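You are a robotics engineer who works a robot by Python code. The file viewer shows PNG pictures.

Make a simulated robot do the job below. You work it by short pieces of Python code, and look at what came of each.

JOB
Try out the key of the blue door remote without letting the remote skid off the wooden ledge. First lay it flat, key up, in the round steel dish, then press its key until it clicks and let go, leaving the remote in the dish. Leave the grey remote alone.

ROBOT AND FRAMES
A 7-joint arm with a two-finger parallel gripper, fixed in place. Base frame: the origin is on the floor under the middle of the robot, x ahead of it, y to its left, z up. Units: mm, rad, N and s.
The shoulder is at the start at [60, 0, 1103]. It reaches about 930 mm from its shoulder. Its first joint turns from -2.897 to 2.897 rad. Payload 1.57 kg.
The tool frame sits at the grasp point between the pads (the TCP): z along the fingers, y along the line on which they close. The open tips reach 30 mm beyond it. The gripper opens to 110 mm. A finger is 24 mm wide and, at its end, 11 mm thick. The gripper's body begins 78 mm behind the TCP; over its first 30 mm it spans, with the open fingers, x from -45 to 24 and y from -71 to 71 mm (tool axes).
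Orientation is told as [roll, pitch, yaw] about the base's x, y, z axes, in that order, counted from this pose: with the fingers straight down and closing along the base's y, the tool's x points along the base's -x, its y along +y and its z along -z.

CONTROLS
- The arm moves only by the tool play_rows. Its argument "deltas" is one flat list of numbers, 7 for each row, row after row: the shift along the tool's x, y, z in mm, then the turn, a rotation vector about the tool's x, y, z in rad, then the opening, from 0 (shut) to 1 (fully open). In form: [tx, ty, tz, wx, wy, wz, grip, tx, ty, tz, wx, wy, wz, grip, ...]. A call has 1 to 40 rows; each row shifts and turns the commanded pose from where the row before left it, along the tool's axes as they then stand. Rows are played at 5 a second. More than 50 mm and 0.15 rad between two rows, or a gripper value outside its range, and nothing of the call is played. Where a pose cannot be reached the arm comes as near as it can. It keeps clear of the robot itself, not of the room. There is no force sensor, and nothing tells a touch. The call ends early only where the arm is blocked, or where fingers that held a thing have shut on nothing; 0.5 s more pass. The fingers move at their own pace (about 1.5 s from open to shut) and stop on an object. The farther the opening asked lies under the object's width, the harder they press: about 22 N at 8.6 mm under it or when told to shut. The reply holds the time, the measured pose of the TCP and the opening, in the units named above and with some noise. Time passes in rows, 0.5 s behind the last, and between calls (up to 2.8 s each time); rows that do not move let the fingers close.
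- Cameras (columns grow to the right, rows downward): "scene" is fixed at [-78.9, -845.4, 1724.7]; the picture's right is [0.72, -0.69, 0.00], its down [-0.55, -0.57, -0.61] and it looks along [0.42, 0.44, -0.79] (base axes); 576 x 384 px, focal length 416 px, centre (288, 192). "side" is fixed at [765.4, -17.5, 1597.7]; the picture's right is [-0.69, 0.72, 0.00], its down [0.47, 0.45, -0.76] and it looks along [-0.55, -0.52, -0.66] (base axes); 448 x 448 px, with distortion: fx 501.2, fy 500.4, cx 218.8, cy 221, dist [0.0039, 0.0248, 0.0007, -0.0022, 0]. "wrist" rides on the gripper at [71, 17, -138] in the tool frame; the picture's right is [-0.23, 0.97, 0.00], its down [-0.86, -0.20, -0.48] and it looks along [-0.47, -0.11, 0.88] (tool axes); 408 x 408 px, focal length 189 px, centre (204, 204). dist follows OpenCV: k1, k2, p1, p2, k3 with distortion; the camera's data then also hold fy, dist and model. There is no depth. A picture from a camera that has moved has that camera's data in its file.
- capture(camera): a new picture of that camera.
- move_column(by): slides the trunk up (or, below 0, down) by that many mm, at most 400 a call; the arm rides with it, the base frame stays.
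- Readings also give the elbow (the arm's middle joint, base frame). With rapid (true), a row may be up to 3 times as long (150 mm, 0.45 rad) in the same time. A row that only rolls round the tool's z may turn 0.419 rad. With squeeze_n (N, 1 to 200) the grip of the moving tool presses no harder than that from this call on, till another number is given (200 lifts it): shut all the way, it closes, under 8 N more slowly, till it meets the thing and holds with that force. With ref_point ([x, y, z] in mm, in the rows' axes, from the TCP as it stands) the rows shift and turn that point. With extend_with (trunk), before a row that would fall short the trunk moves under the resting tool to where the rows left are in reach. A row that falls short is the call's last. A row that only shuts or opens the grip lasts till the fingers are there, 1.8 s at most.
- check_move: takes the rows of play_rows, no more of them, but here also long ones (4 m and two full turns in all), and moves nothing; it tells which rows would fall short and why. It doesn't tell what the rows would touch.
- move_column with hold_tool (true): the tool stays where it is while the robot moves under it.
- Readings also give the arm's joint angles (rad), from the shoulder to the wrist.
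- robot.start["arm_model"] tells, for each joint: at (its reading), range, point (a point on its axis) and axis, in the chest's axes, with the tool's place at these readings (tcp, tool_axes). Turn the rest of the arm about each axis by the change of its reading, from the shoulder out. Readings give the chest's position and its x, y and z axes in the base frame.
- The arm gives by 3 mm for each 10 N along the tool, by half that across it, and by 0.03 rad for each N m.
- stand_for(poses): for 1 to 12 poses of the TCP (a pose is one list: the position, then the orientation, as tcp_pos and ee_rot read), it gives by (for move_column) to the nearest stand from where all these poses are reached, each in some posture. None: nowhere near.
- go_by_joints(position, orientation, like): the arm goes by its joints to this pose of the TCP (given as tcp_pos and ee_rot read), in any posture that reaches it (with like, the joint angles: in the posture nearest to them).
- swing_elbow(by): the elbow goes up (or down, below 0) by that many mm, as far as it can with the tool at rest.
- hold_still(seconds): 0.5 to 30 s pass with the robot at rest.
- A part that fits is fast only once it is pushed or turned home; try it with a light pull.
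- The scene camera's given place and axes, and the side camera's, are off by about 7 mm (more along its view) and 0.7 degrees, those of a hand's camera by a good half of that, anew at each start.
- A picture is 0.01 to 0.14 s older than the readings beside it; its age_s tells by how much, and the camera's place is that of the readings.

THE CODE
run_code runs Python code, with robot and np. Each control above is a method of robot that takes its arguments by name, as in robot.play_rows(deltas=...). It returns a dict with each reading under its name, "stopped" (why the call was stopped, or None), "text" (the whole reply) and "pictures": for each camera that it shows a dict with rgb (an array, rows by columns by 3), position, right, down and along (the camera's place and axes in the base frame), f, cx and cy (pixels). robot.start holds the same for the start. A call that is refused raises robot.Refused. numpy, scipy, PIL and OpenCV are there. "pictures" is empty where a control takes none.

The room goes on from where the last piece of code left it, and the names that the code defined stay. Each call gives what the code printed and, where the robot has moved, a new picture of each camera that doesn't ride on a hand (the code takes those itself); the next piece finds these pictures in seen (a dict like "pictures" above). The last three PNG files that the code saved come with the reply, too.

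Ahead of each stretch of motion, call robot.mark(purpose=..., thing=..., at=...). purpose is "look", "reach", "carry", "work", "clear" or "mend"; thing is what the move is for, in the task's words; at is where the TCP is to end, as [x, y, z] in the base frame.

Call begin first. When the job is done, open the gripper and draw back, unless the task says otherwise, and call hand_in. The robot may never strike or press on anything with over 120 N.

Request:
begin()

```text
The code runs in /workdir/runs/start0.
time: 0.0
tcp_pos: [77.5, -399.5, 1244.2]
ee_rot: [0.0, 0.001, 0.0]
width: 110.2
joint angles: [1.529, 0.063, -0.138, 1.56, 0.0, 1.656, -1.527]
elbow: [60.9, -36.6, 1416.3]
trunk travel left (down, up): [-510.0, 80.0]
chest position: [0.9, -0.6, 1103.6]
chest axes: [[1.0, 0.0002, 0.0], [-0.0002, 1.0, 0.0], [0.0, 0.0, 1.0]]
at 0 s; pictures: scene, side
```

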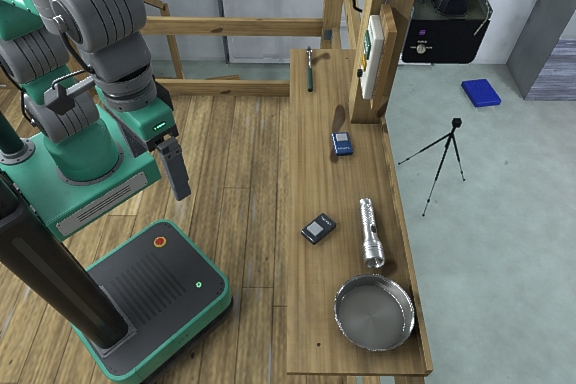

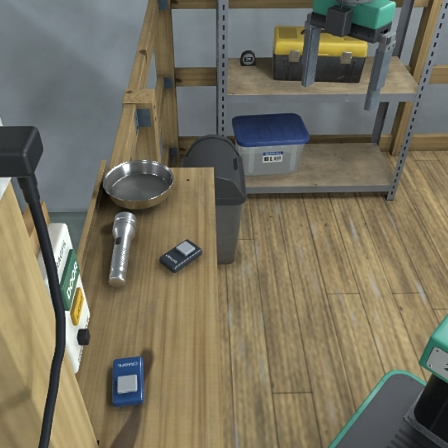

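```python
import numpy as np, cv2
from PIL import Image
print(robot.start.keys())
for k,v in robot.start.items():
    if k!='pictures': print(k, v)
for c,p in robot.start['pictures'].items():
    print(c,{k:(v if k!='rgb' else v.shape) for k,v in p.items()})
P0=robot.start['pictures']
def crop(p,box,s,name):
    im=Image.fromarray(np.asarray(p['rgb']).astype(np.uint8)).crop(box)
    im=im.resize((im.width*s,im.height*s),Image.BICUBIC); im.save(name)
crop(P0['scene'],(0,0,576,384),2,'a.png')
crop(P0['side'],(0,0,448,448),2,'b.png')
w=robot.capture(camera='wrist')
print(w['text'])
W0=w['pictures']['wrist']
print({k:(v if k!='rgb' else v.shape) for k,v in W0.items()})
crop(W0,(0,0,408,408),2,'c.png')
```

```text
dict_keys(['stopped', 'text', 'time', 'tcp_pos', 'ee_rot', 'width', 'joint angles', 'elbow', 'trunk travel left (down, up)', 'chest position', 'chest axes', 'pictures', 'arm_model'])
stopped None
text time: 0.0
tcp_pos: [77.5, -399.5, 1244.2]
ee_rot: [0.0, 0.001, 0.0]
width: 110.2
joint angles: [1.529, 0.063, -0.138, 1.56, 0.0, 1.656, -1.527]
elbow: [60.9, -36.6, 1416.3]
trunk travel left (down, up): [-510.0, 80.0]
chest position: [0.9, -0.6, 1103.6]
chest axes: [[1.0, 0.0002, 0.0], [-0.0002, 1.0, 0.0], [0.0, 0.0, 1.0]]
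time 0.0
tcp_pos [77.5, -399.5, 1244.2]
ee_rot [0.0, 0.001, 0.0]
width 110.2
joint angles [1.529, 0.063, -0.138, 1.56, 0.0, 1.656, -1.527]
elbow [60.9, -36.6, 1416.3]
trunk travel left (down, up) [-510.0, 80.0]
chest position [0.9, -0.6, 1103.6]
chest axes [[1.0, 0.0002, 0.0], [-0.0002, 1.0, 0.0], [0.0, 0.0, 1.0]]
arm_model {'at': [1.52821, 0.06301, -0.13753, 1.5605, -0.00087, 1.65579, -1.52751], 'range': [[-2.86234, 2.86234], [-1.46608, 2.05949], [-0.45379, 1.65806], [0.03491, 2.56563], [-1.46608, 1.46608], [-2.00713, 2.00713], [-3.00197, 3.00197]], 'point': [[60.0, 0.0, -164.0], [60.0, 0.0, 0.1], [60.5, -9.8, 156.2], [61.6, -35.1, 314.9], [73.9, -323.6, 376.7], [77.2, -400.5, 383.2], [77.2, -400.5, 313.2]], 'axis': [[0.0, 0.0, -1.0], [0.9991, 0.0426, 0.0], [0.9991, 0.0426, 0.0], [0.9991, 0.0426, 0.0], [0.0036, -0.0847, -0.9964], [0.9991, 0.0434, -0.0001], [-0.0001, 0.0, -1.0]], 'slides': [False, False, False, False, False, False, False], 'tcp': [77.2, -400.5, 140.2], 'tool_axes': [[-1.0, -0.0002, 0.0001], [-0.0002, 1.0, 0.0], [-0.0001, 0.0, -1.0]]}
scene {'position': array([ -78.9, -845.4, 1724.7]), 'right': array([ 0.7228, -0.6911,  0.    ]), 'down': array([-0.5461, -0.5711, -0.6129]), 'along': array([ 0.4236,  0.443 , -0.7902]), 'f': 416.3, 'cx': 288.0, 'cy': 192.0, 'age_s': 0.085, 'rgb': (384, 576, 3)}
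wrist {'position': array([   6.2, -385.4, 1382.3]), 'right': array([0.2277, 0.9737, 0.0014]), 'down': array([ 0.8547, -0.2005,  0.4788]), 'along': array([ 0.4664, -0.1078, -0.878 ]), 'f': 188.8, 'cx': 204.0, 'cy': 204.0, 'age_s': 0.055, 'rgb': (408, 408, 3)}
side {'position': array([ 765.4,  -17.5, 1597.7]), 'right': array([-0.692 ,  0.7219,  0.    ]), 'down': array([ 0.4732,  0.4535, -0.7553]), 'along': array([-0.5453, -0.5226, -0.6554]), 'f': 501.2, 'cx': 218.8, 'cy': 221.0, 'fy': 500.4, 'dist': array([ 0.0039,  0.0248,  0.0007, -0.0022,  0.    ]), 'model': 'radial', 'age_s': 0.058, 'rgb': (448, 448, 3)}
taken
{'position': array([   6.2, -385.4, 1382.3]), 'right': array([0.2277, 0.9737, 0.0014]), 'down': array([ 0.8547, -0.2005,  0.4788]), 'along': array([ 0.4664, -0.1078, -0.878 ]), 'f': 188.8, 'cx': 204.0, 'cy': 204.0, 'age_s': 0.055, 'rgb': (408, 408, 3)}
at 0 s; pictures: a.png, b.png, c.png
```

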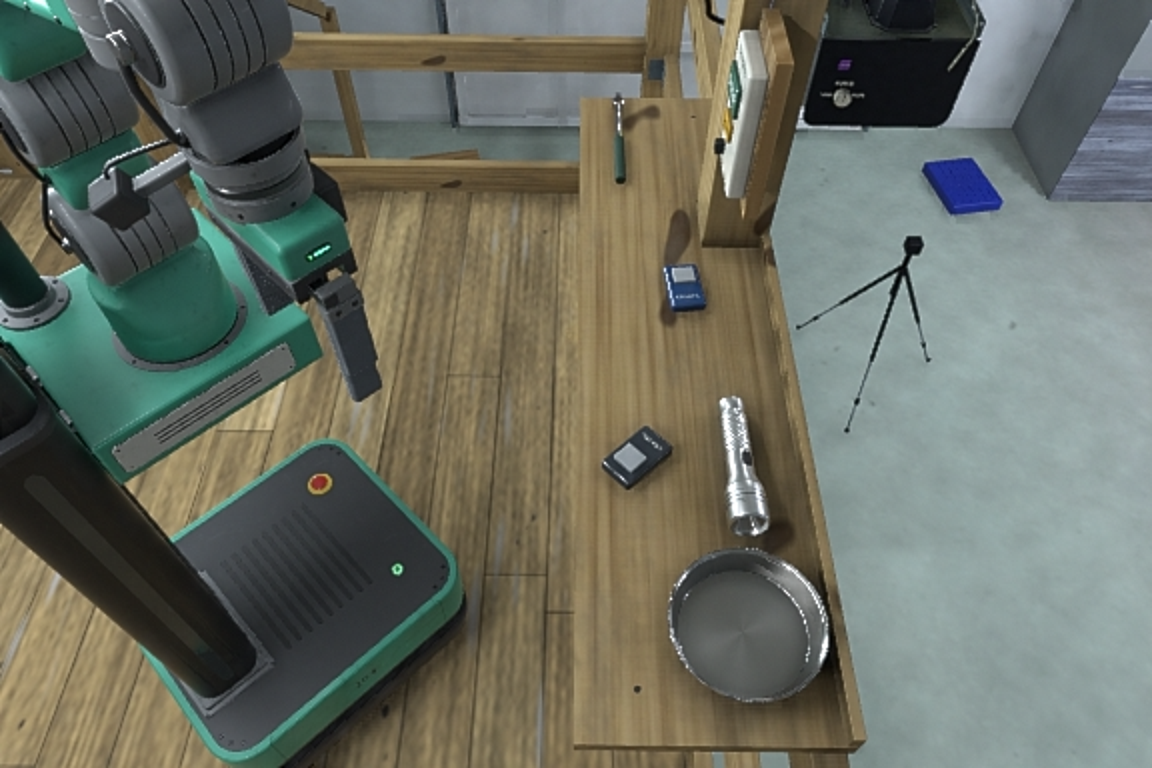

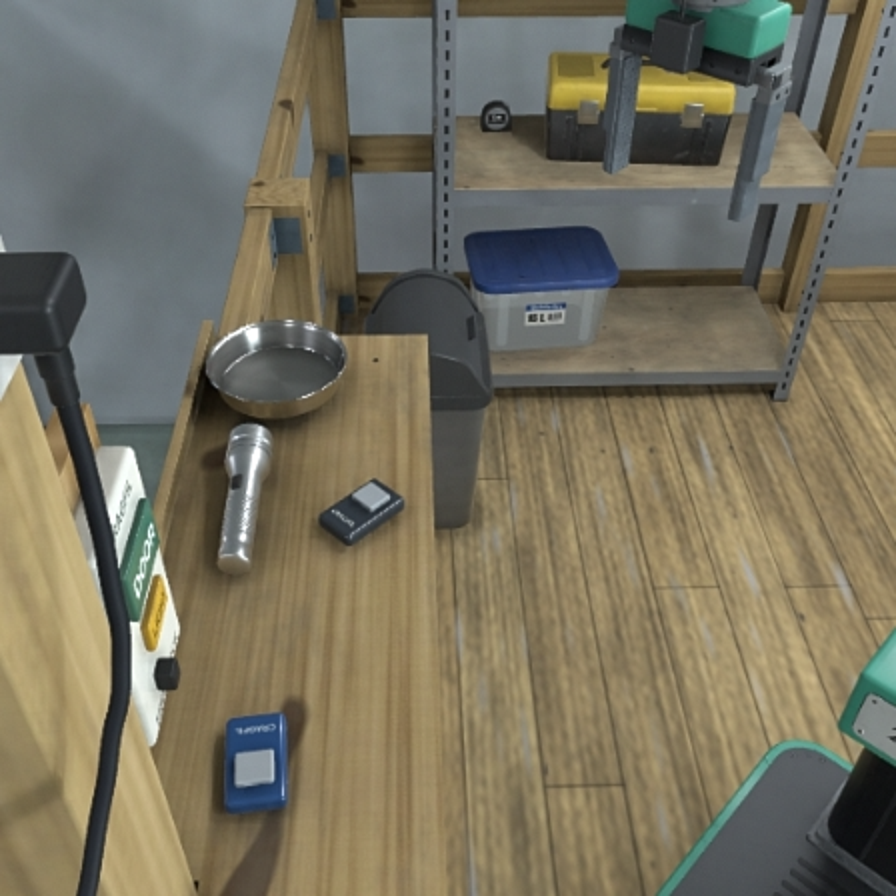

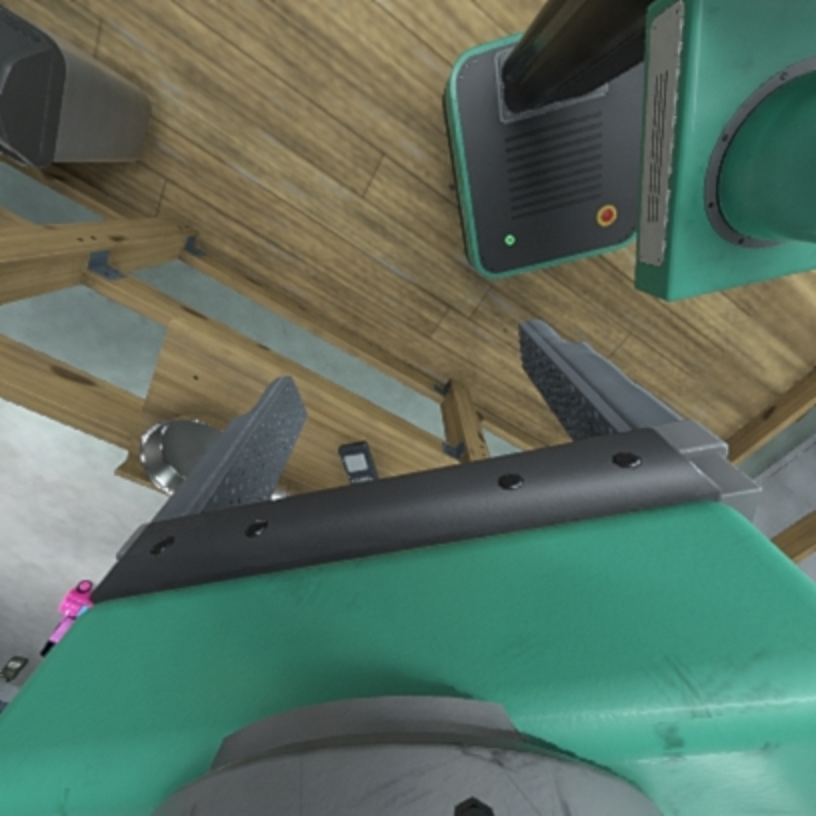

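```python
def avg(cam,n=6):
    ps=[robot.capture(camera=cam)['pictures'][cam] for i in range(n)]
    p=dict(ps[-1]); p['rgb']=np.mean([np.asarray(q['rgb'],float) for q in ps],0).round().astype(np.uint8)
    for k in ['position','right','down','along']:
        p[k]=np.mean([q[k] for q in ps],0)
    return p
S=avg('scene'); D=avg('side'); W0=avg('wrist')
from PIL import ImageDraw
def gcrop(p,box,s,step=10,pts=None,grid=True):
    im=Image.fromarray(np.asarray(p['rgb']).astype(np.uint8)).crop(box)
    im=im.resize((im.width*s,im.height*s),Image.BICUBIC)
    d=ImageDraw.Draw(im)
    # continuous coords: pixel i spans [i,i+1]
    for x in range((box[0]//step+1)*step,box[2],step):
        d.line([((x-box[0])*s,0),((x-box[0])*s,8)],fill=(255,255,0)); d.text(((x-box[0])*s+2,8),str(x),fill=(255,255,0))
    for y in range((box[1]//step+1)*step,box[3],step):
        d.line([(0,(y-box[1])*s),(8,(y-box[1])*s)],fill=(255,255,0)); d.text((9,(y-box[1])*s-4),str(y),fill=(255,255,0))
    if pts is not None:
        for q in pts:
            x=(q[0]-box[0])*s;y=(q[1]-box[1])*s
            d.ellipse([x-1.2,y-1.2,x+1.2,y+1.2],fill=(255,0,0))
    return im
def cat(ims,name):
    o=Image.new('RGB',(sum(i.width for i in ims),max(i.height for i in ims)))
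    x=0
    for i in ims: o.paste(i,(x,0)); x+=i.width
    o.save(name)
cat([gcrop(S,(322,122,362,166),16),gcrop(D,(100,346,160,416),10)],'a.png')
cat([gcrop(S,(325,265,425,360),7),gcrop(D,(95,145,185,225),8)],'b.png')
cat([gcrop(S,(295,205,345,250),12),gcrop(D,(150,230,210,280),10),gcrop(W0,(160,210,200,250),10)],'c.png')
```

```text
at 0 s; pictures: a.png, b.png, c.png
```

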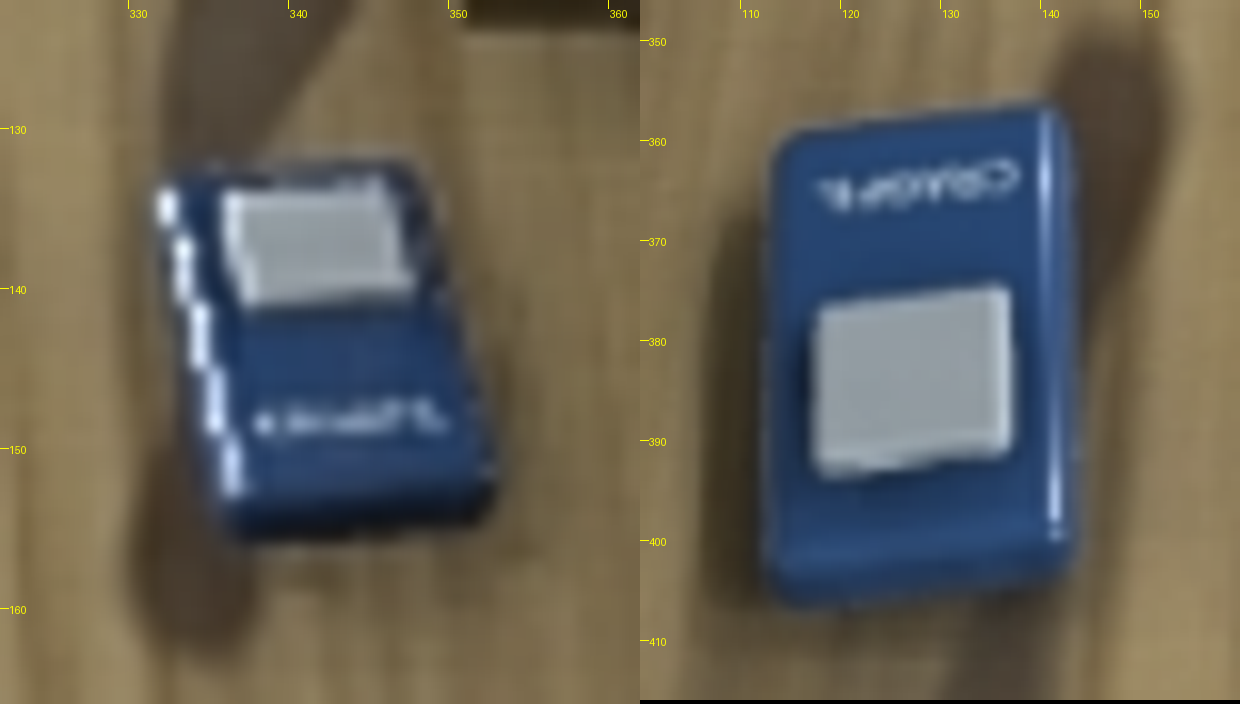

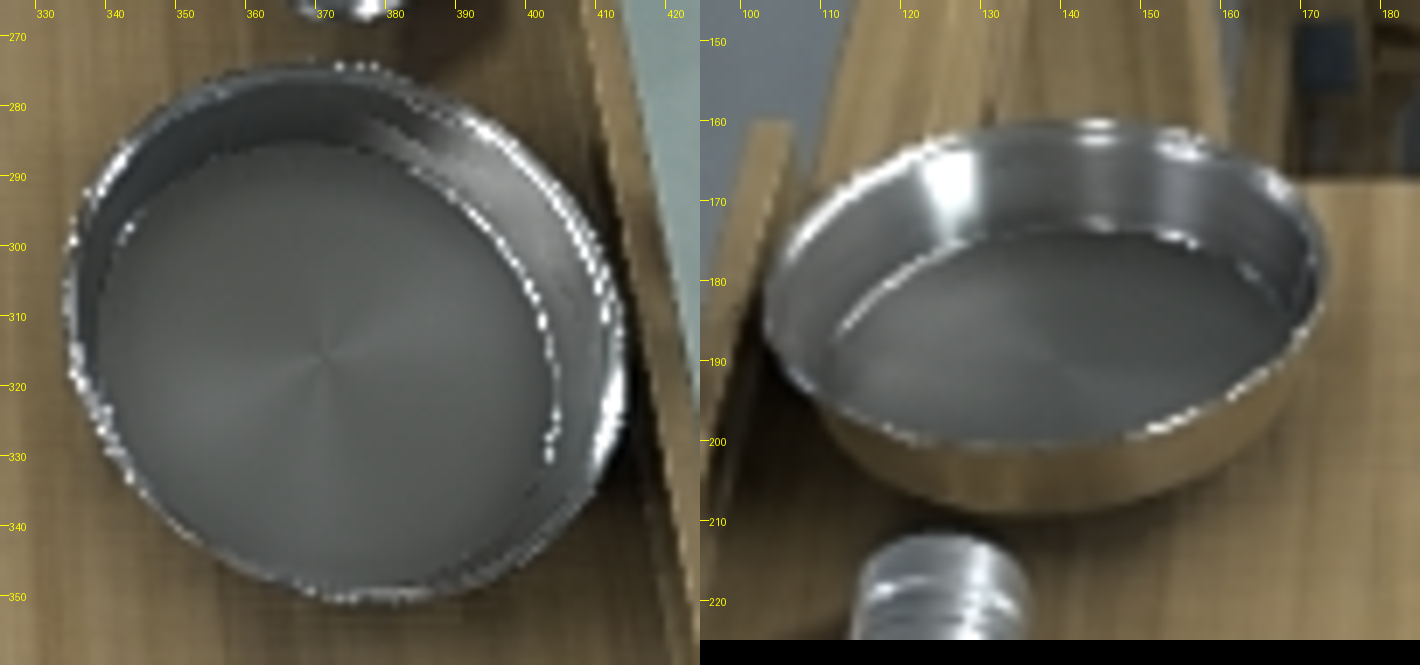

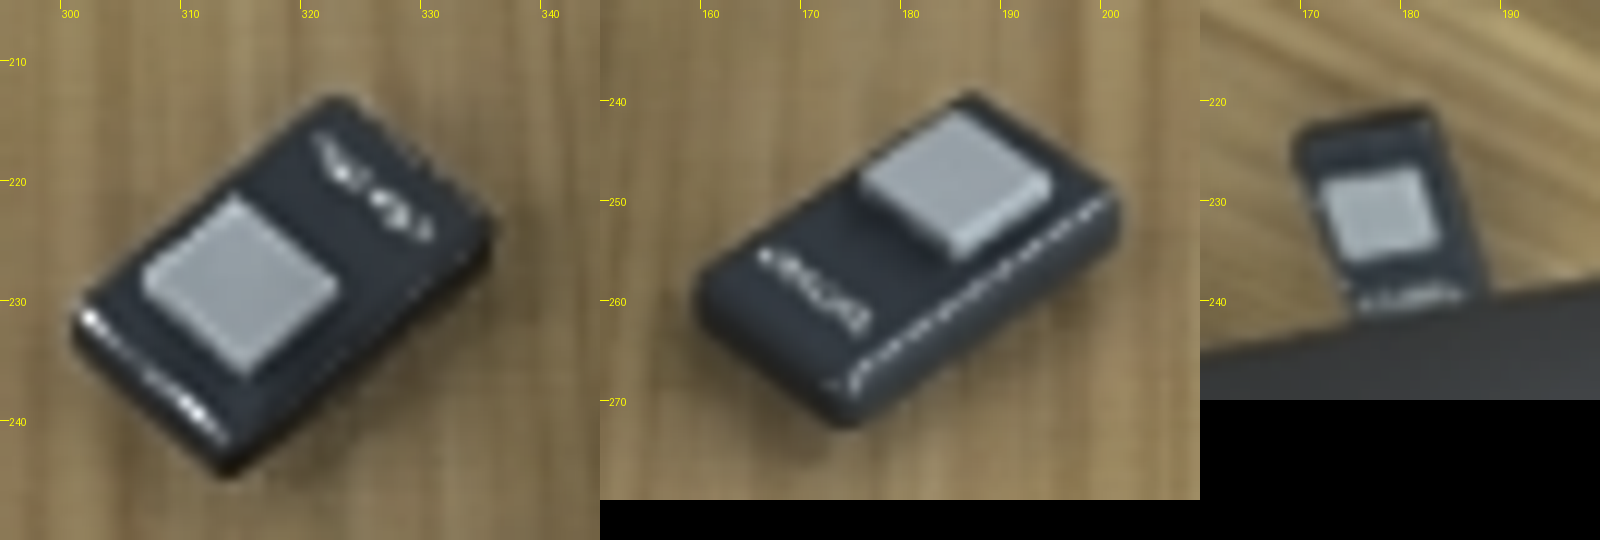

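```python
from scipy.spatial.transform import Rotation as Rot
from scipy.optimize import least_squares
def camR(p): 
    M=np.array([p['right'],p['down'],p['along']],float).T
    u,s,vt=np.linalg.svd(M); return u@vt
def Kd(p):
    return np.array([[p['f'],0,p['cx']],[0,p.get('fy',p['f']),p['cy']],[0,0,1.]]), np.array(p.get('dist',np.zeros(5)),float)
def ray(p,uv):
    K,d=Kd(p); x=cv2.undistortPoints(np.array([[uv]],float),K,d)[0,0]
    r=camR(p)@np.array([x[0],x[1],1.]); return np.array(p['position'],float), r/np.linalg.norm(r)
def proj(p,X):
    X=np.atleast_2d(np.array(X,float)); K,d=Kd(p)
    Xc=(X-p['position'])@camR(p)
    return cv2.projectPoints(Xc,np.zeros(3),np.zeros(3),K,d)[0][:,0]
def tri(*obs):
    A=np.zeros((3,3));b=np.zeros(3)
    for p,uv in obs:
        o,r=ray(p,uv);M=np.eye(3)-np.outer(r,r);A+=M;b+=M@o
    X=np.linalg.solve(A,b)
    return X.round(1),[ (proj(p,X)[0]-uv).round(1) for p,uv in obs]
def onz(p,uv,z):
    o,r=ray(p,uv); return o+r*(z-o[2])/r[2]
bk=[((335.7,133.9),(136.6,390.4)),((346.1,133.0),(117.4,392.6)),((347.7,139.8),(117.6,376.3)),((337.2,140.8),(136.3,374.3))]
for a,b in bk: print('blue',tri((S,a),(D,b)))
gk=[((314.5,221),(185.7,255.0),(184,234.3)),((323.3,228.7),(176,247.8),(174.2,236.3)),((315.2,236.1),(186,240.8),(172,228)),((306.7,228.2),(195.3,248),(181.7,226.5))]
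for a,b,c in gk: print('grey',tri((S,a),(D,b)),tri((S,a),(D,b),(W0,c)))
print('dish c',tri((S,(371.3,316.4)),(D,(140,190.5))))
print('knot',tri((S,(318.5,344.5)),(D,(187.7,180))),tri((S,(318.5,344.5)),(D,(187.7,180)),(W0,(97.5,188.7))))
print('corner',tri((S,(287.2,372.3)),(D,(214,167.5))))
cat([gcrop(S,(275,330,335,384),8),gcrop(D,(175,155,225,195),10),gcrop(W0,(65,150,115,200),10)],'a.png')
cat([gcrop(S,(145,130,205,210),8),gcrop(D,(290,10,410,120),7)],'b.png')
cat([gcrop(S,(330,0,420,160),5),gcrop(D,(0,110,150,448),3)],'c.png')
```

```text
blue (array([ 567.4, -360.4,  948.8]), [array([ 2.2, -0.2]), array([4.1, 0.2])])
blue (array([ 588.9, -377.3,  949.7]), [array([ 2. , -0.3]), array([3.7, 0.2])])
blue (array([ 572.8, -397.3,  950.1]), [array([ 2.1, -0.3]), array([3.8, 0.3])])
blue (array([ 551.3, -380.6,  949. ]), [array([ 2.3, -0.2]), array([4.1, 0.2])])
grey (array([ 329.5, -512.4,  944.2]), [array([ 2.4, -0.1]), array([2.9, 0.1])]) (array([ 327.1, -515.3,  943. ]), [array([2.6, 1.6]), array([ 2.8, -0.9]), array([1.4, 0.6])])
grey (array([ 328.9, -539.8,  943.8]), [array([ 2.3, -0.1]), array([2.7, 0.1])]) (array([ 326.5, -543.5,  943.5]), [array([2.8, 1.7]), array([ 2.4, -1.4]), array([1.9, 0.3])])
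grey (array([ 302.3, -540.6,  943.3]), [array([ 2.4, -0.1]), array([2.7, 0.1])]) (array([ 299.5, -543.4,  941.7]), [array([2.4, 1.9]), array([ 2.8, -0.7]), array([1.4, 1. ])])
grey (array([ 303.6, -513.5,  943.3]), [array([ 2.5, -0. ]), array([2.9, 0. ])]) (array([ 301. , -515.8,  941.5]), [array([2.4, 1.7]), array([ 3.1, -0.5]), array([1.1, 1. ])])
dish c (array([ 254.4, -739. ,  931.7]), [array([ 2.2, -0.2]), array([2. , 0.3])])
knot (array([ 144.2, -703.8,  920. ]), [array([ 2.7, -0. ]), array([2.3, 0.1])]) (array([ 142.8, -705.2,  920.7]), [array([2.8, 0.9]), array([ 2.3, -0.7]), array([1.2, 0.3])])
corner (array([  65.8, -697.9,  918.4]), [array([2.3, 0.1]), array([ 1.8, -0. ])])
at 0 s; pictures: a.png, b.png, c.png
```

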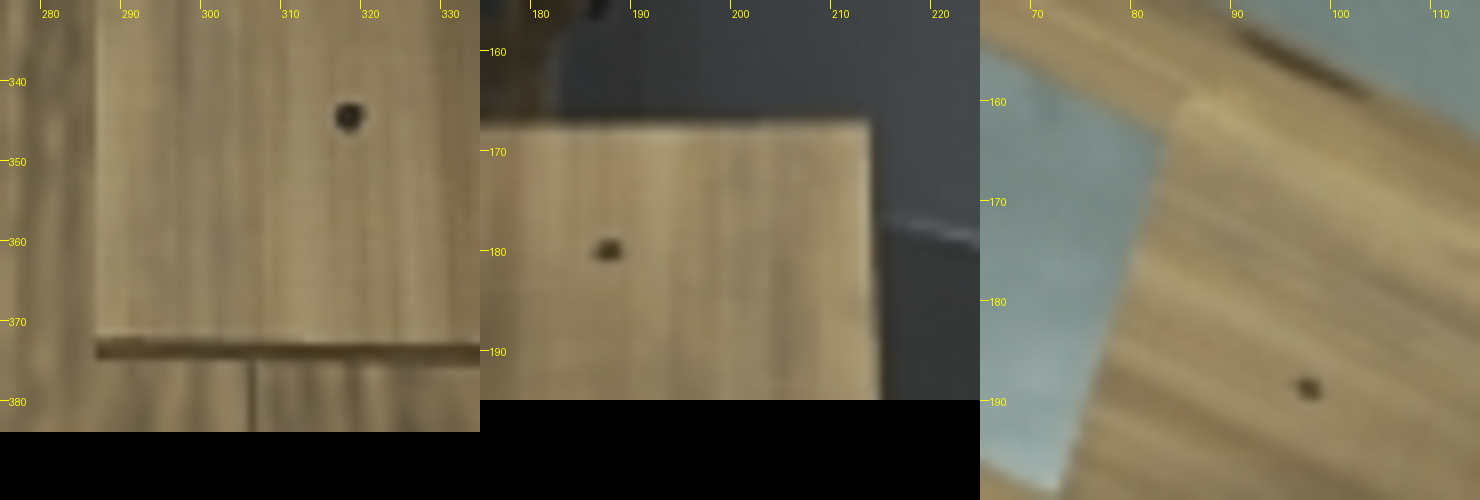

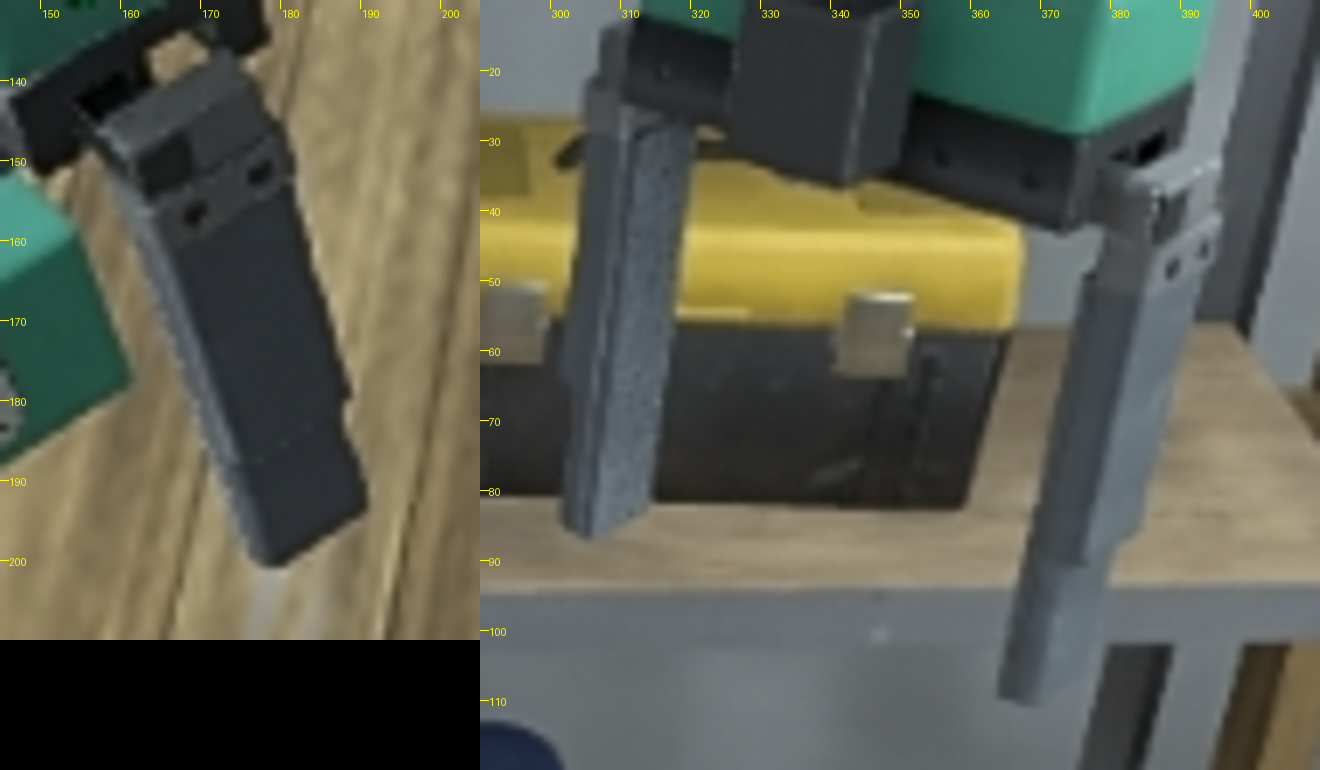

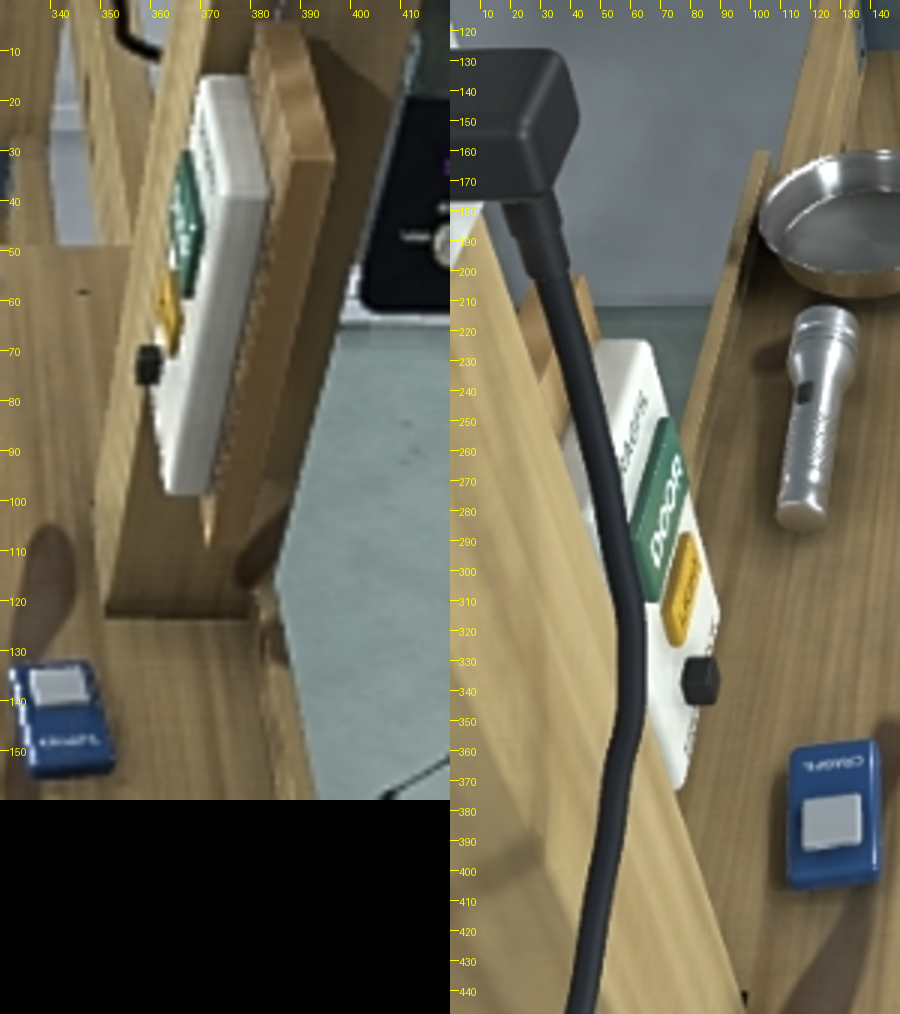

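```python
R0=np.diag([-1.,1,-1])
def Rof(e): return Rot.from_euler('xyz',e).as_matrix()@R0
def eof(R): return Rot.from_matrix(R@R0.T).as_euler('xyz')
def tips(pos,e,w):
    R=Rof(e); return np.array([np.array(pos)+R@np.array([x,s*(w/2+t),30]) for s in(-1,1) for t in (0,11) for x in(-12,12)])
T=tips(robot.start['tcp_pos'],robot.start['ee_rot'],110)
print(T.round(1)); 
for p in (S,D,W0): print(proj(p,T).round(1))
cat([gcrop(S,(145,130,205,210),8,pts=proj(S,T)),gcrop(D,(290,50,410,120),7,pts=proj(D,T))],'a.png')
cat([gcrop(W0,(120,175,170,225),10,pts=proj(W0,T)),gcrop(W0,(245,145,295,195),10,pts=proj(W0,T))],'b.png')
print('knob',tri((S,(359.3,71)),(D,(83.5,333))))
print('console front bottom near',tri((S,(362.5,98.5)),(D,(89,313))))
print('console front top near',tri((S,(373.3,39)),(D,(66,223.5))))
print('yellow',tri((S,(363,62.5)),(D,(77,306))))
print('green',tri((S,(367,44.5)),(D,(70.5,279))))
for uv in [(351,123),(380,123),(348.5,103)]: print('post base',onz(S,uv,923))
```

```text
[[  89.5 -454.5 1214.2]
 [  65.5 -454.5 1214.2]
 [  89.5 -465.5 1214.2]
 [  65.5 -465.5 1214.2]
 [  89.5 -344.5 1214.2]
 [  65.5 -344.5 1214.2]
 [  89.5 -333.5 1214.2]
 [  65.5 -333.5 1214.2]]
[[192.6 190.5]
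 [179.8 199. ]
 [196.8 194.6]
 [183.9 203.2]
 [153.8 153.1]
 [141.3 160.4]
 [150.3 149.6]
 [137.8 156.9]]
[[308.6  86.4]
 [316.9  81.8]
 [303.3  84.4]
 [311.6  79.9]
 [365.4 108.2]
 [373.3 102.9]
 [371.5 110.5]
 [379.4 105.2]]
[[156.7 208.4]
 [148.2 187.5]
 [146.6 210.5]
 [137.5 189.9]
 [264.7 185.8]
 [262.7 162. ]
 [276.3 183.4]
 [275.  159.2]]
knob (array([ 617.3, -366.7, 1125.1]), [array([ 1.9, -0.4]), array([4. , 0.5])])
console front bottom near (array([ 583.3, -412.8, 1090.3]), [array([ 2.3, -0.5]), array([4.4, 0.6])])
console front top near (array([ 584.4, -411. , 1243.2]), [array([ 2.1, -0.7]), array([4.1, 0.9])])
yellow (array([ 610.8, -378. , 1157.5]), [array([ 2.1, -0.6]), array([4.5, 0.7])])
green (array([ 611.4, -378. , 1202.7]), [array([ 1.3, -0.4]), array([2.8, 0.5])])
post base [ 646.9791391 -341.2033479  923.       ]
post base [ 705.59913879 -397.25491629  923.        ]
post base [ 706.0358016 -280.2604271  923.       ]
at 0 s; pictures: a.png, b.png
```

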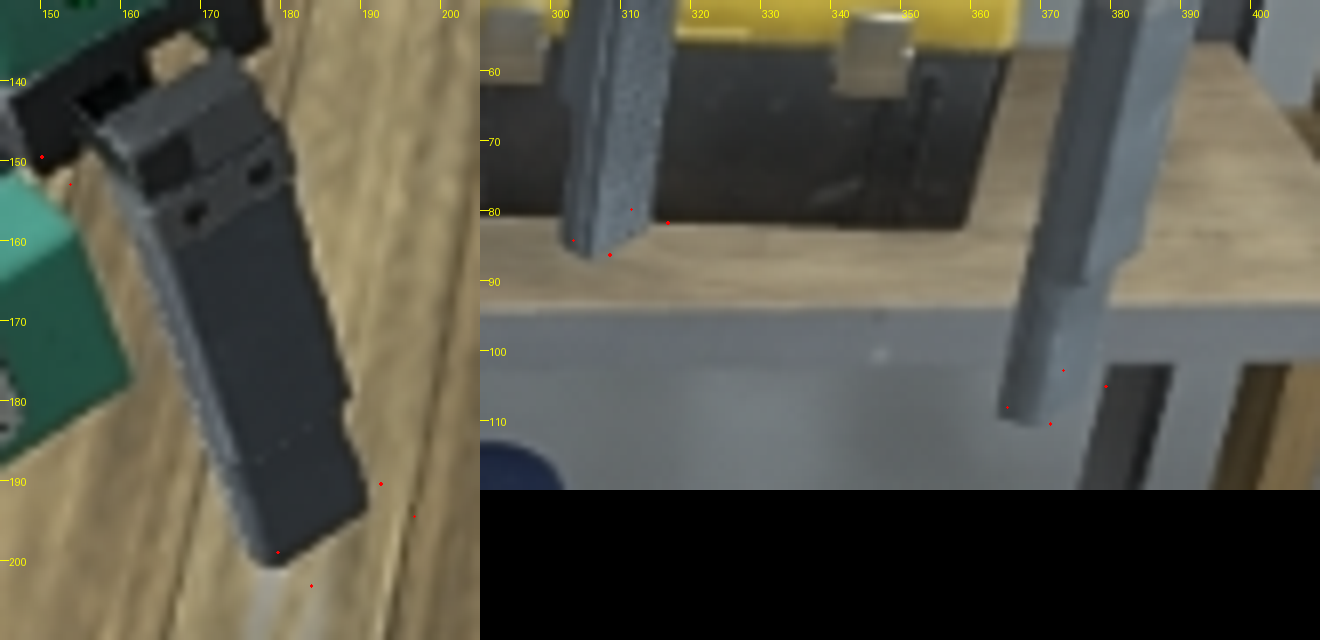

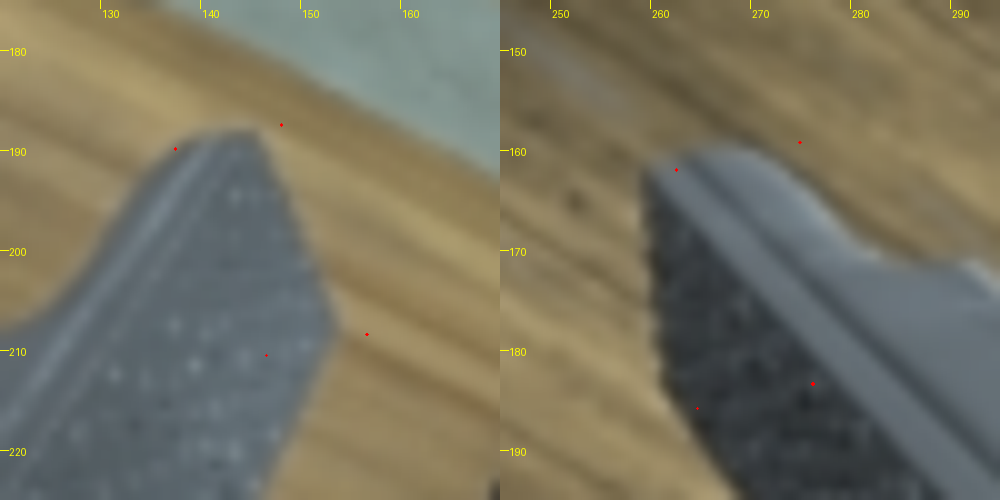

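```python
def adj(p,x):
    q=dict(p); R=camR(p); Rn=R@Rot.from_rotvec(x[3:6]).as_matrix()
    q['position']=np.array(p['position'])+R@x[:3]; q['right'],q['down'],q['along']=Rn.T; return q
cams={'S':(S,0),'D':(D,1),'W0':(W0,2)}
pts={}
for i,(a,b) in enumerate(bk): pts['bk%d'%i]=[('S',a),('D',b)]
for i,(a,b,c) in enumerate(gk): pts['gk%d'%i]=[('S',a),('D',b),('W0',c)]
pts['knot']=[('S',(318.6,344.6)),('D',(187.8,180.0)),('W0',(97.8,188.7))]
pts['corner']=[('S',(286.9,372.4)),('D',(214,167.2)),('W0',(84.2,164))]
pts['knob']=[('S',(359.5,71)),('D',(83.3,333))]
known=[('W0',T[0],(153.8,207.9)),('W0',T[1],(145.5,187.4)),('W0',T[4],(261.4,184.8)),('W0',T[5],(259,161.7)),
       ('D',T[0],(306.3,87.2)),('D',T[1],(314.3,82.7)),('D',T[4],(363.7,109.3)),
       ('S',T[0]+[0,-6,0],(191,193.2)),('S',T[1]+[0,-6,0],(178.8,201.3))]
level=[['bk0','bk1','bk2','bk3','gk0','gk1','gk2','gk3'][:4],['gk0','gk1','gk2','gk3'],['knot','corner']]
def BA(verbose=True):
    names=list(pts)
    X0=np.array([tri(*[(cams[c][0],uv) for c,uv in pts[n]])[0] for n in names])
    sig=np.array([3.5,3.5,6,.007,.007,.007]*2+[2.2,2.2,3,.0045,.0045,.0045])
    def res(x):
        C={c:adj(p,x[6*i:6*i+6]) for c,(p,i) in cams.items()}
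        X=dict(zip(names,x[18:].reshape(-1,3))); r=[x[:18]/sig]
        for n in names:
            for c,uv in pts[n]: r.append((proj(C[c],X[n])[0]-uv)/0.4)
        for c,P,uv in known: r.append((proj(C[c],P)[0]-uv)/0.8)
        for g in level:
            z=np.array([X[n][2] for n in g]); r.append((z-z.mean())/0.3)
        return np.concatenate(r)
    o=least_squares(res,np.r_[np.zeros(18),X0.ravel()],x_scale=np.r_[sig,np.ones(X0.size)],loss='soft_l1',f_scale=2)
    x=o.x; cov=np.linalg.inv(o.jac.T@o.jac); sd=np.sqrt(np.diag(cov))
    C={c:adj(p,x[6*i:6*i+6]) for c,(p,i) in cams.items()}; X=dict(zip(names,x[18:].reshape(-1,3)))
    if verbose:
        print('cost',o.cost); print(x[:18].reshape(3,6).round(4))
        for i,n in enumerate(names): print(n,X[n].round(1),sd[18+3*i:21+3*i].round(1),[(c,tuple((proj(C[c],X[n])[0]-uv).round(1).tolist())) for c,uv in pts[n]])
        print([(c,tuple((proj(C[c],P)[0]-uv).round(1).tolist())) for c,P,uv in known])
    return x[:18].reshape(3,6),C,X
np.set_printoptions(suppress=True,linewidth=170)
cal,C,X=BA()
zl=X['knot'][2]
e1=onz(C['S'],(290.3,50),zl)-X['corner']; U=e1/np.linalg.norm(e1); V=np.array([U[1],-U[0],0]); print('U',U,np.degrees(np.arctan2(U[1],U[0])))
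def uvz(P): P=np.array(P); return np.array([P@U,P@V,P[2]]).round(1)
print('key',uvz(np.mean([X['bk%d'%i] for i in range(4)],0)),'knob',uvz(X['knob']))
for n,a,b in [('con bot',(362.5,98.5),(89.5,313)),('con top',(373.3,39),(66,223.5)),('board top front',(387.5,31.5),(44.5,202))]:
    P,r=tri((C['S'],a),(C['D'],b)); print(n,uvz(P),r)
for uv in [(351,123),(380,123)]: print('post',uvz(onz(C['S'],uv,zl)))
P,r=tri((C['S'],(371.3,316.4)),(C['D'],(140,190.5)));print('dish',P,uvz(P),r)
P,r=tri((C['S'],(428,370.5)),(C['D'],(106.5,160.3)));print('lip',P,uvz(P),r)
cat([gcrop(S,(0,0,200,215),5,step=20)],'a.png')
```

```text
cost 29.511942868694696
[[ 0.2835 -3.5314  7.2499 -0.0072  0.006   0.0023]
 [ 2.211  -0.8527  3.134   0.0009  0.0031 -0.0035]
 [ 2.0453  0.2297 -1.8938 -0.0024  0.0048  0.0046]]
bk0 [ 564.5 -364.4  945.6] [2.8 2.  2.8] [('S', (0.0, -0.2)), ('D', (0.0, -0.1))]
bk1 [ 585.6 -381.4  945.7] [2.9 2.1 2.8] [('S', (-0.2, 0.0)), ('D', (-0.1, -0.0))]
bk2 [ 569.5 -401.7  945.7] [2.8 2.1 2.8] [('S', (0.0, 0.3)), ('D', (0.0, 0.1))]
bk3 [ 548.4 -384.7  945.7] [2.7 2.  2.8] [('S', (0.2, -0.1)), ('D', (0.1, -0.0))]
gk0 [ 327.  -514.9  943. ] [1.8 1.6 2.1] [('S', (0.0, 0.3)), ('D', (0.0, 0.1)), ('W0', (0.2, 0.0))]
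gk1 [ 326.4 -542.5  943. ] [1.8 1.7 2.1] [('S', (0.1, 0.3)), ('D', (-0.2, -0.1)), ('W0', (0.8, -0.3))]
gk2 [ 299.7 -542.7  942.8] [1.7 1.6 2.1] [('S', (-0.1, 0.2)), ('D', (0.1, -0.1)), ('W0', (0.2, 0.7))]
gk3 [ 301.2 -515.4  942.8] [1.7 1.5 2.1] [('S', (-0.1, 0.0)), ('D', (0.3, 0.0)), ('W0', (-0.2, 0.8))]
knot [ 142.8 -703.6  920.9] [1.5 2.1 2.6] [('S', (0.0, -0.1)), ('D', (0.2, 0.1)), ('W0', (-0.3, 0.1))]
corner [  65.6 -697.8  921. ] [1.5 2.1 2.6] [('S', (0.2, -0.3)), ('D', (-0.4, -0.0)), ('W0', (0.0, -3.5))]
knob [ 613.9 -371.8 1120.7] [2.9 2.1 2.2] [('S', (-0.1, 0.0)), ('D', (-0.1, -0.0))]
[('W0', (0.5, 0.0)), ('W0', (0.1, -0.2)), ('W0', (-0.4, 0.3)), ('W0', (-0.3, -0.2)), ('D', (0.1, 0.0)), ('D', (0.5, 0.0)), ('D', (-0.5, 0.0)), ('S', (0.0, -1.0)), ('S', (-0.8, -0.3))]
U [ 0.70161226  0.71255894 -0.00005067] 45.443500651434405
key [124.8 672.7 945.7] knob [ 165.7  698.3 1120.7]
con bot [ 109.3  705.6 1086.5] [array([ 0.3, -0.1]), array([0.5, 0.1])]
con top [ 110.4  705.5 1239.4] [array([ 0.4, -0.1]), array([0.7, 0.2])]
board top front [ 100.2  727.1 1261.9] [array([-0.3,  0.1]), array([-0.6, -0.2])]
post [203.7 706.6 920.9]
post [204.7 787.  920.9]
dish [ 252.2 -739.5  932.2] [-350.   698.5  932.2] [array([-0.2,  0. ]), array([-0.1, -0. ])]
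lip [ 241.9 -872.3  943.9] [-451.9  784.4  943.9] [array([-0.8,  0.1]), array([-0.6, -0.1])]
at 0 s; pictures: a.png
```

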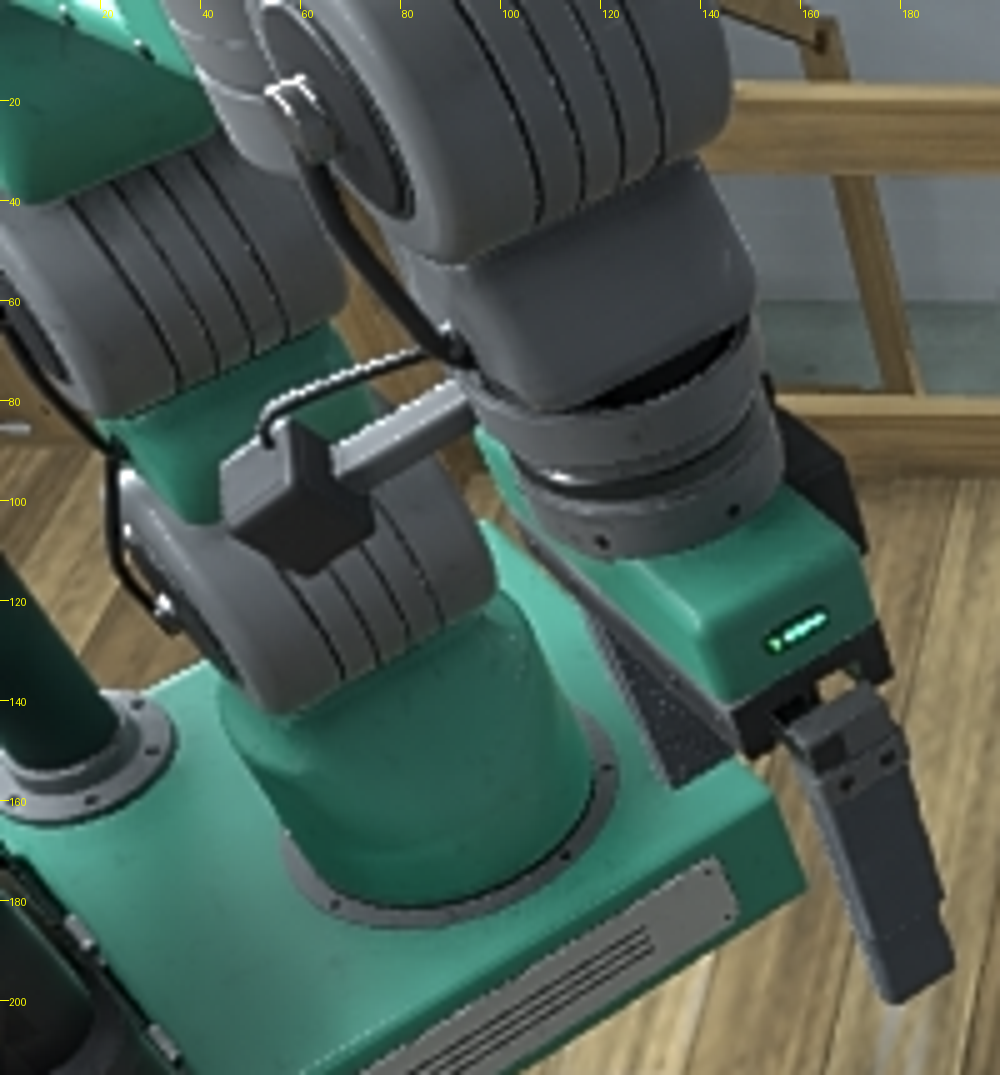

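```python
pts['corner']=pts['corner'][:2]
cal,C,X=BA(False)
zl=X['knot'][2]; print(zl, X['bk0'],X['gk0'])
B=np.array([onz(C['D'],uv,940) for uv in [(112.8,359.3),(143,355.8),(143,399.5),(112.2,403.5)]])
print(B.round(1),B.mean(0),[np.linalg.norm(B[i]-B[(i+1)%4]).round(1) for i in range(4)],np.degrees(np.arctan2(*(B[3]+B[2]-B[0]-B[1])[1::-1])))
B2=np.array([onz(C['S'],uv,940) for uv in [(331.3,133),(348,131.7),(353.3,151.7),(335.8,153.3)]])
print(B2.round(1),B2.mean(0),[np.linalg.norm(B2[i]-B2[(i+1)%4]).round(1) for i in range(4)],np.degrees(np.arctan2(*(B2[0]+B2[1]-B2[2]-B2[3])[1::-1])))
def circ(obs,z0):
    def r(x): return np.array([np.linalg.norm(onz(c,uv,x[2])[:2]-x[:2])-x[3] for c,uv in obs])
    o=least_squares(r,[252,-739,z0,60]); return o.x.round(1),np.std(o.fun).round(2)
s=lambda x,y:(C['S'],(325+x/7,265+y/7)); d=lambda x,y:(C['D'],(95+(x-700)/8,145+y/8))
print('rim',circ([s(320,64),s(62,305),s(385,603),s(628,370),s(520,138),s(135,138),s(150,510),s(555,530),d(763,305),d(1329,262),d(1080,120),d(1010,451),d(880,160),d(1260,160),d(1230,405),d(850,420)],950))
print('floor',circ([s(290,141),s(95,320),s(560,390),s(505,250),s(420,175),s(165,190),s(490,550),d(1090,229),d(900,280),d(1230,265),d(845,332),d(985,240),d(1280,312)],925))

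cmd={'p':np.array([77.3,-400.,1244.]),'R':Rof([0,0,0]),'g':1.0}
def rows_from(poses,start=None):
    st=start or cmd
    p,R=st['p'].copy(),st['R'].copy(); out=[]
    for pn,Rn,g in poses:
        out+=list(R.T@(pn-p))+list(Rot.from_matrix(R.T@Rn).as_rotvec())+[float(np.clip(g,0,1))]
        p,R=pn,Rn
    return [float(v) for v in out]
def ease(n,a=0.3):
    t=(np.arange(n)+0.5)/n; v=np.minimum(1,np.minimum(t,1-t)/a); v=np.sin(v*np.pi/2); s=np.cumsum(v); return s/s[-1]
def slerp(Ra,Rb,s): return Ra@Rot.from_rotvec(Rot.from_matrix(Ra.T@Rb).as_rotvec()*s).as_matrix()
def bez(P,n,a=0.3):
    P=np.array(P,float); from scipy.special import comb
    t=np.linspace(0,1,400); k=len(P)-1
    Cv=sum(comb(k,i)*(t**i*(1-t)**(k-i))[:,None]*P[i] for i in range(k+1))
    L=np.r_[0,np.cumsum(np.linalg.norm(np.diff(Cv,axis=0),axis=1))]; s=ease(n,a)
    return np.array([np.interp(s*L[-1],L,Cv[:,j]) for j in range(3)]).T,s
def stats(r):
    a=np.array(r).reshape(-1,7); return len(a),np.linalg.norm(a[:,:3],axis=1).max().round(1),np.linalg.norm(a[:,3:6],axis=1).max().round(3)
def play(poses,**kw):
    r=rows_from(poses); res=robot.play_rows(deltas=r,**kw)
    cmd['p'],cmd['R'],cmd['g']=np.array(poses[-1][0],float),poses[-1][1],poses[-1][2]
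    print(res['text']); print('stopped',res['stopped'],'cmd',cmd['p'].round(1),eof(cmd['R']).round(3)); return res
yaw=np.radians(51.6); th=np.radians(27)
Rg=Rof([0,-th,yaw]); cen=(B.mean(0)+B2.mean(0))/2
tip=np.array([cen[0],cen[1],zl+9])+3*np.array([np.cos(yaw),np.sin(yaw),0]); G=tip-30*Rg[:,2]; pre=G-70*Rg[:,2]
print('G',G,uvz(G),'pre',pre,uvz(pre))
for q in [(-45,0,-78),(-45,0,-125),(-24,-71,-78),(-24,-71,-125),(-40,0,-150),(-55,0,-200)]: print(q,uvz(G+Rg@np.array(q)))
Pp,s=bez([cmd['p'],pre-130*Rg[:,2]+np.array([-30,15,0]),pre],17)
path=[(Pp[i],slerp(cmd['R'],Rg,min(1,s[i]/0.92)),1-0.3*s[i]) for i in range(len(s))]
full=path+[(G,Rg,0.7)]
print(stats(rows_from(path))); print(robot.check_move(deltas=rows_from(full))['text'])
print(robot.stand_for(poses=[list(G)+[0,-th,yaw],[245,-748,965,0,-th,yaw],[255,-735,975,0,0,yaw],[245,-738,965,0,-th,0.2]])['text'])
```

```text
919.7920285176618 [ 565.36148306 -364.5775297   945.31460028] [ 327.31284277 -514.92968767  942.41218289]
[[ 555.8 -433.7  940. ]
 [ 520.3 -405.5  940. ]
 [ 566.6 -349.8  940. ]
 [ 600.3 -376.3  940. ]] [ 560.75896206 -391.29803347  940.        ] [np.float64(45.3), np.float64(72.4), np.float64(42.9), np.float64(72.6)] 51.27483926105936
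[[ 563.2 -351.3  940. ]
 [ 598.8 -379.   940. ]
 [ 553.6 -436.   940. ]
 [ 517.2 -408.6  940. ]] [ 558.1839215  -393.72001274  940.        ] [np.float64(45.1), np.float64(72.8), np.float64(45.5), np.float64(73.4)] 51.420095410452845
rim (array([ 252.3, -740.1,  960.7,   75.4]), np.float64(1.01))
floor (array([ 252.6, -739.8,  930.4,   64.3]), np.float64(0.91))
G [ 552.87502938 -400.83162426  955.52222424] [102.2 675.2 955.5] pre [ 533.135366   -425.73688117 1017.89268094] [  70.6  678.6 1017.9]
(-45, 0, -78) [ 106.9  674.7 1045.5]
(-45, 0, -125) [  85.7  677.  1087.3]
(-24, -71, -78) [  95.9  747.3 1035.9]
(-24, -71, -125) [  74.7  749.6 1077.8]
(-40, 0, -150) [  70.   678.7 1107.3]
(-55, 0, -200) [  60.7  679.7 1158.7]
(17, np.float64(39.1), np.float64(0.082))
would fall short: row 13, 14, 15, 16, 17, 18 (row 13: joint 6 at its end (1 is at the shoulder); short by 23.0 mm and 0.052 rad; no clear posture reaches the last pose from here; it does with the tool turned by [-0.14, -0.175, -0.122] rad about the base axes; with extend_with the robot looks for a place from which the rows are in reach)
by: None
at 0 s; pictures: scene, side
```

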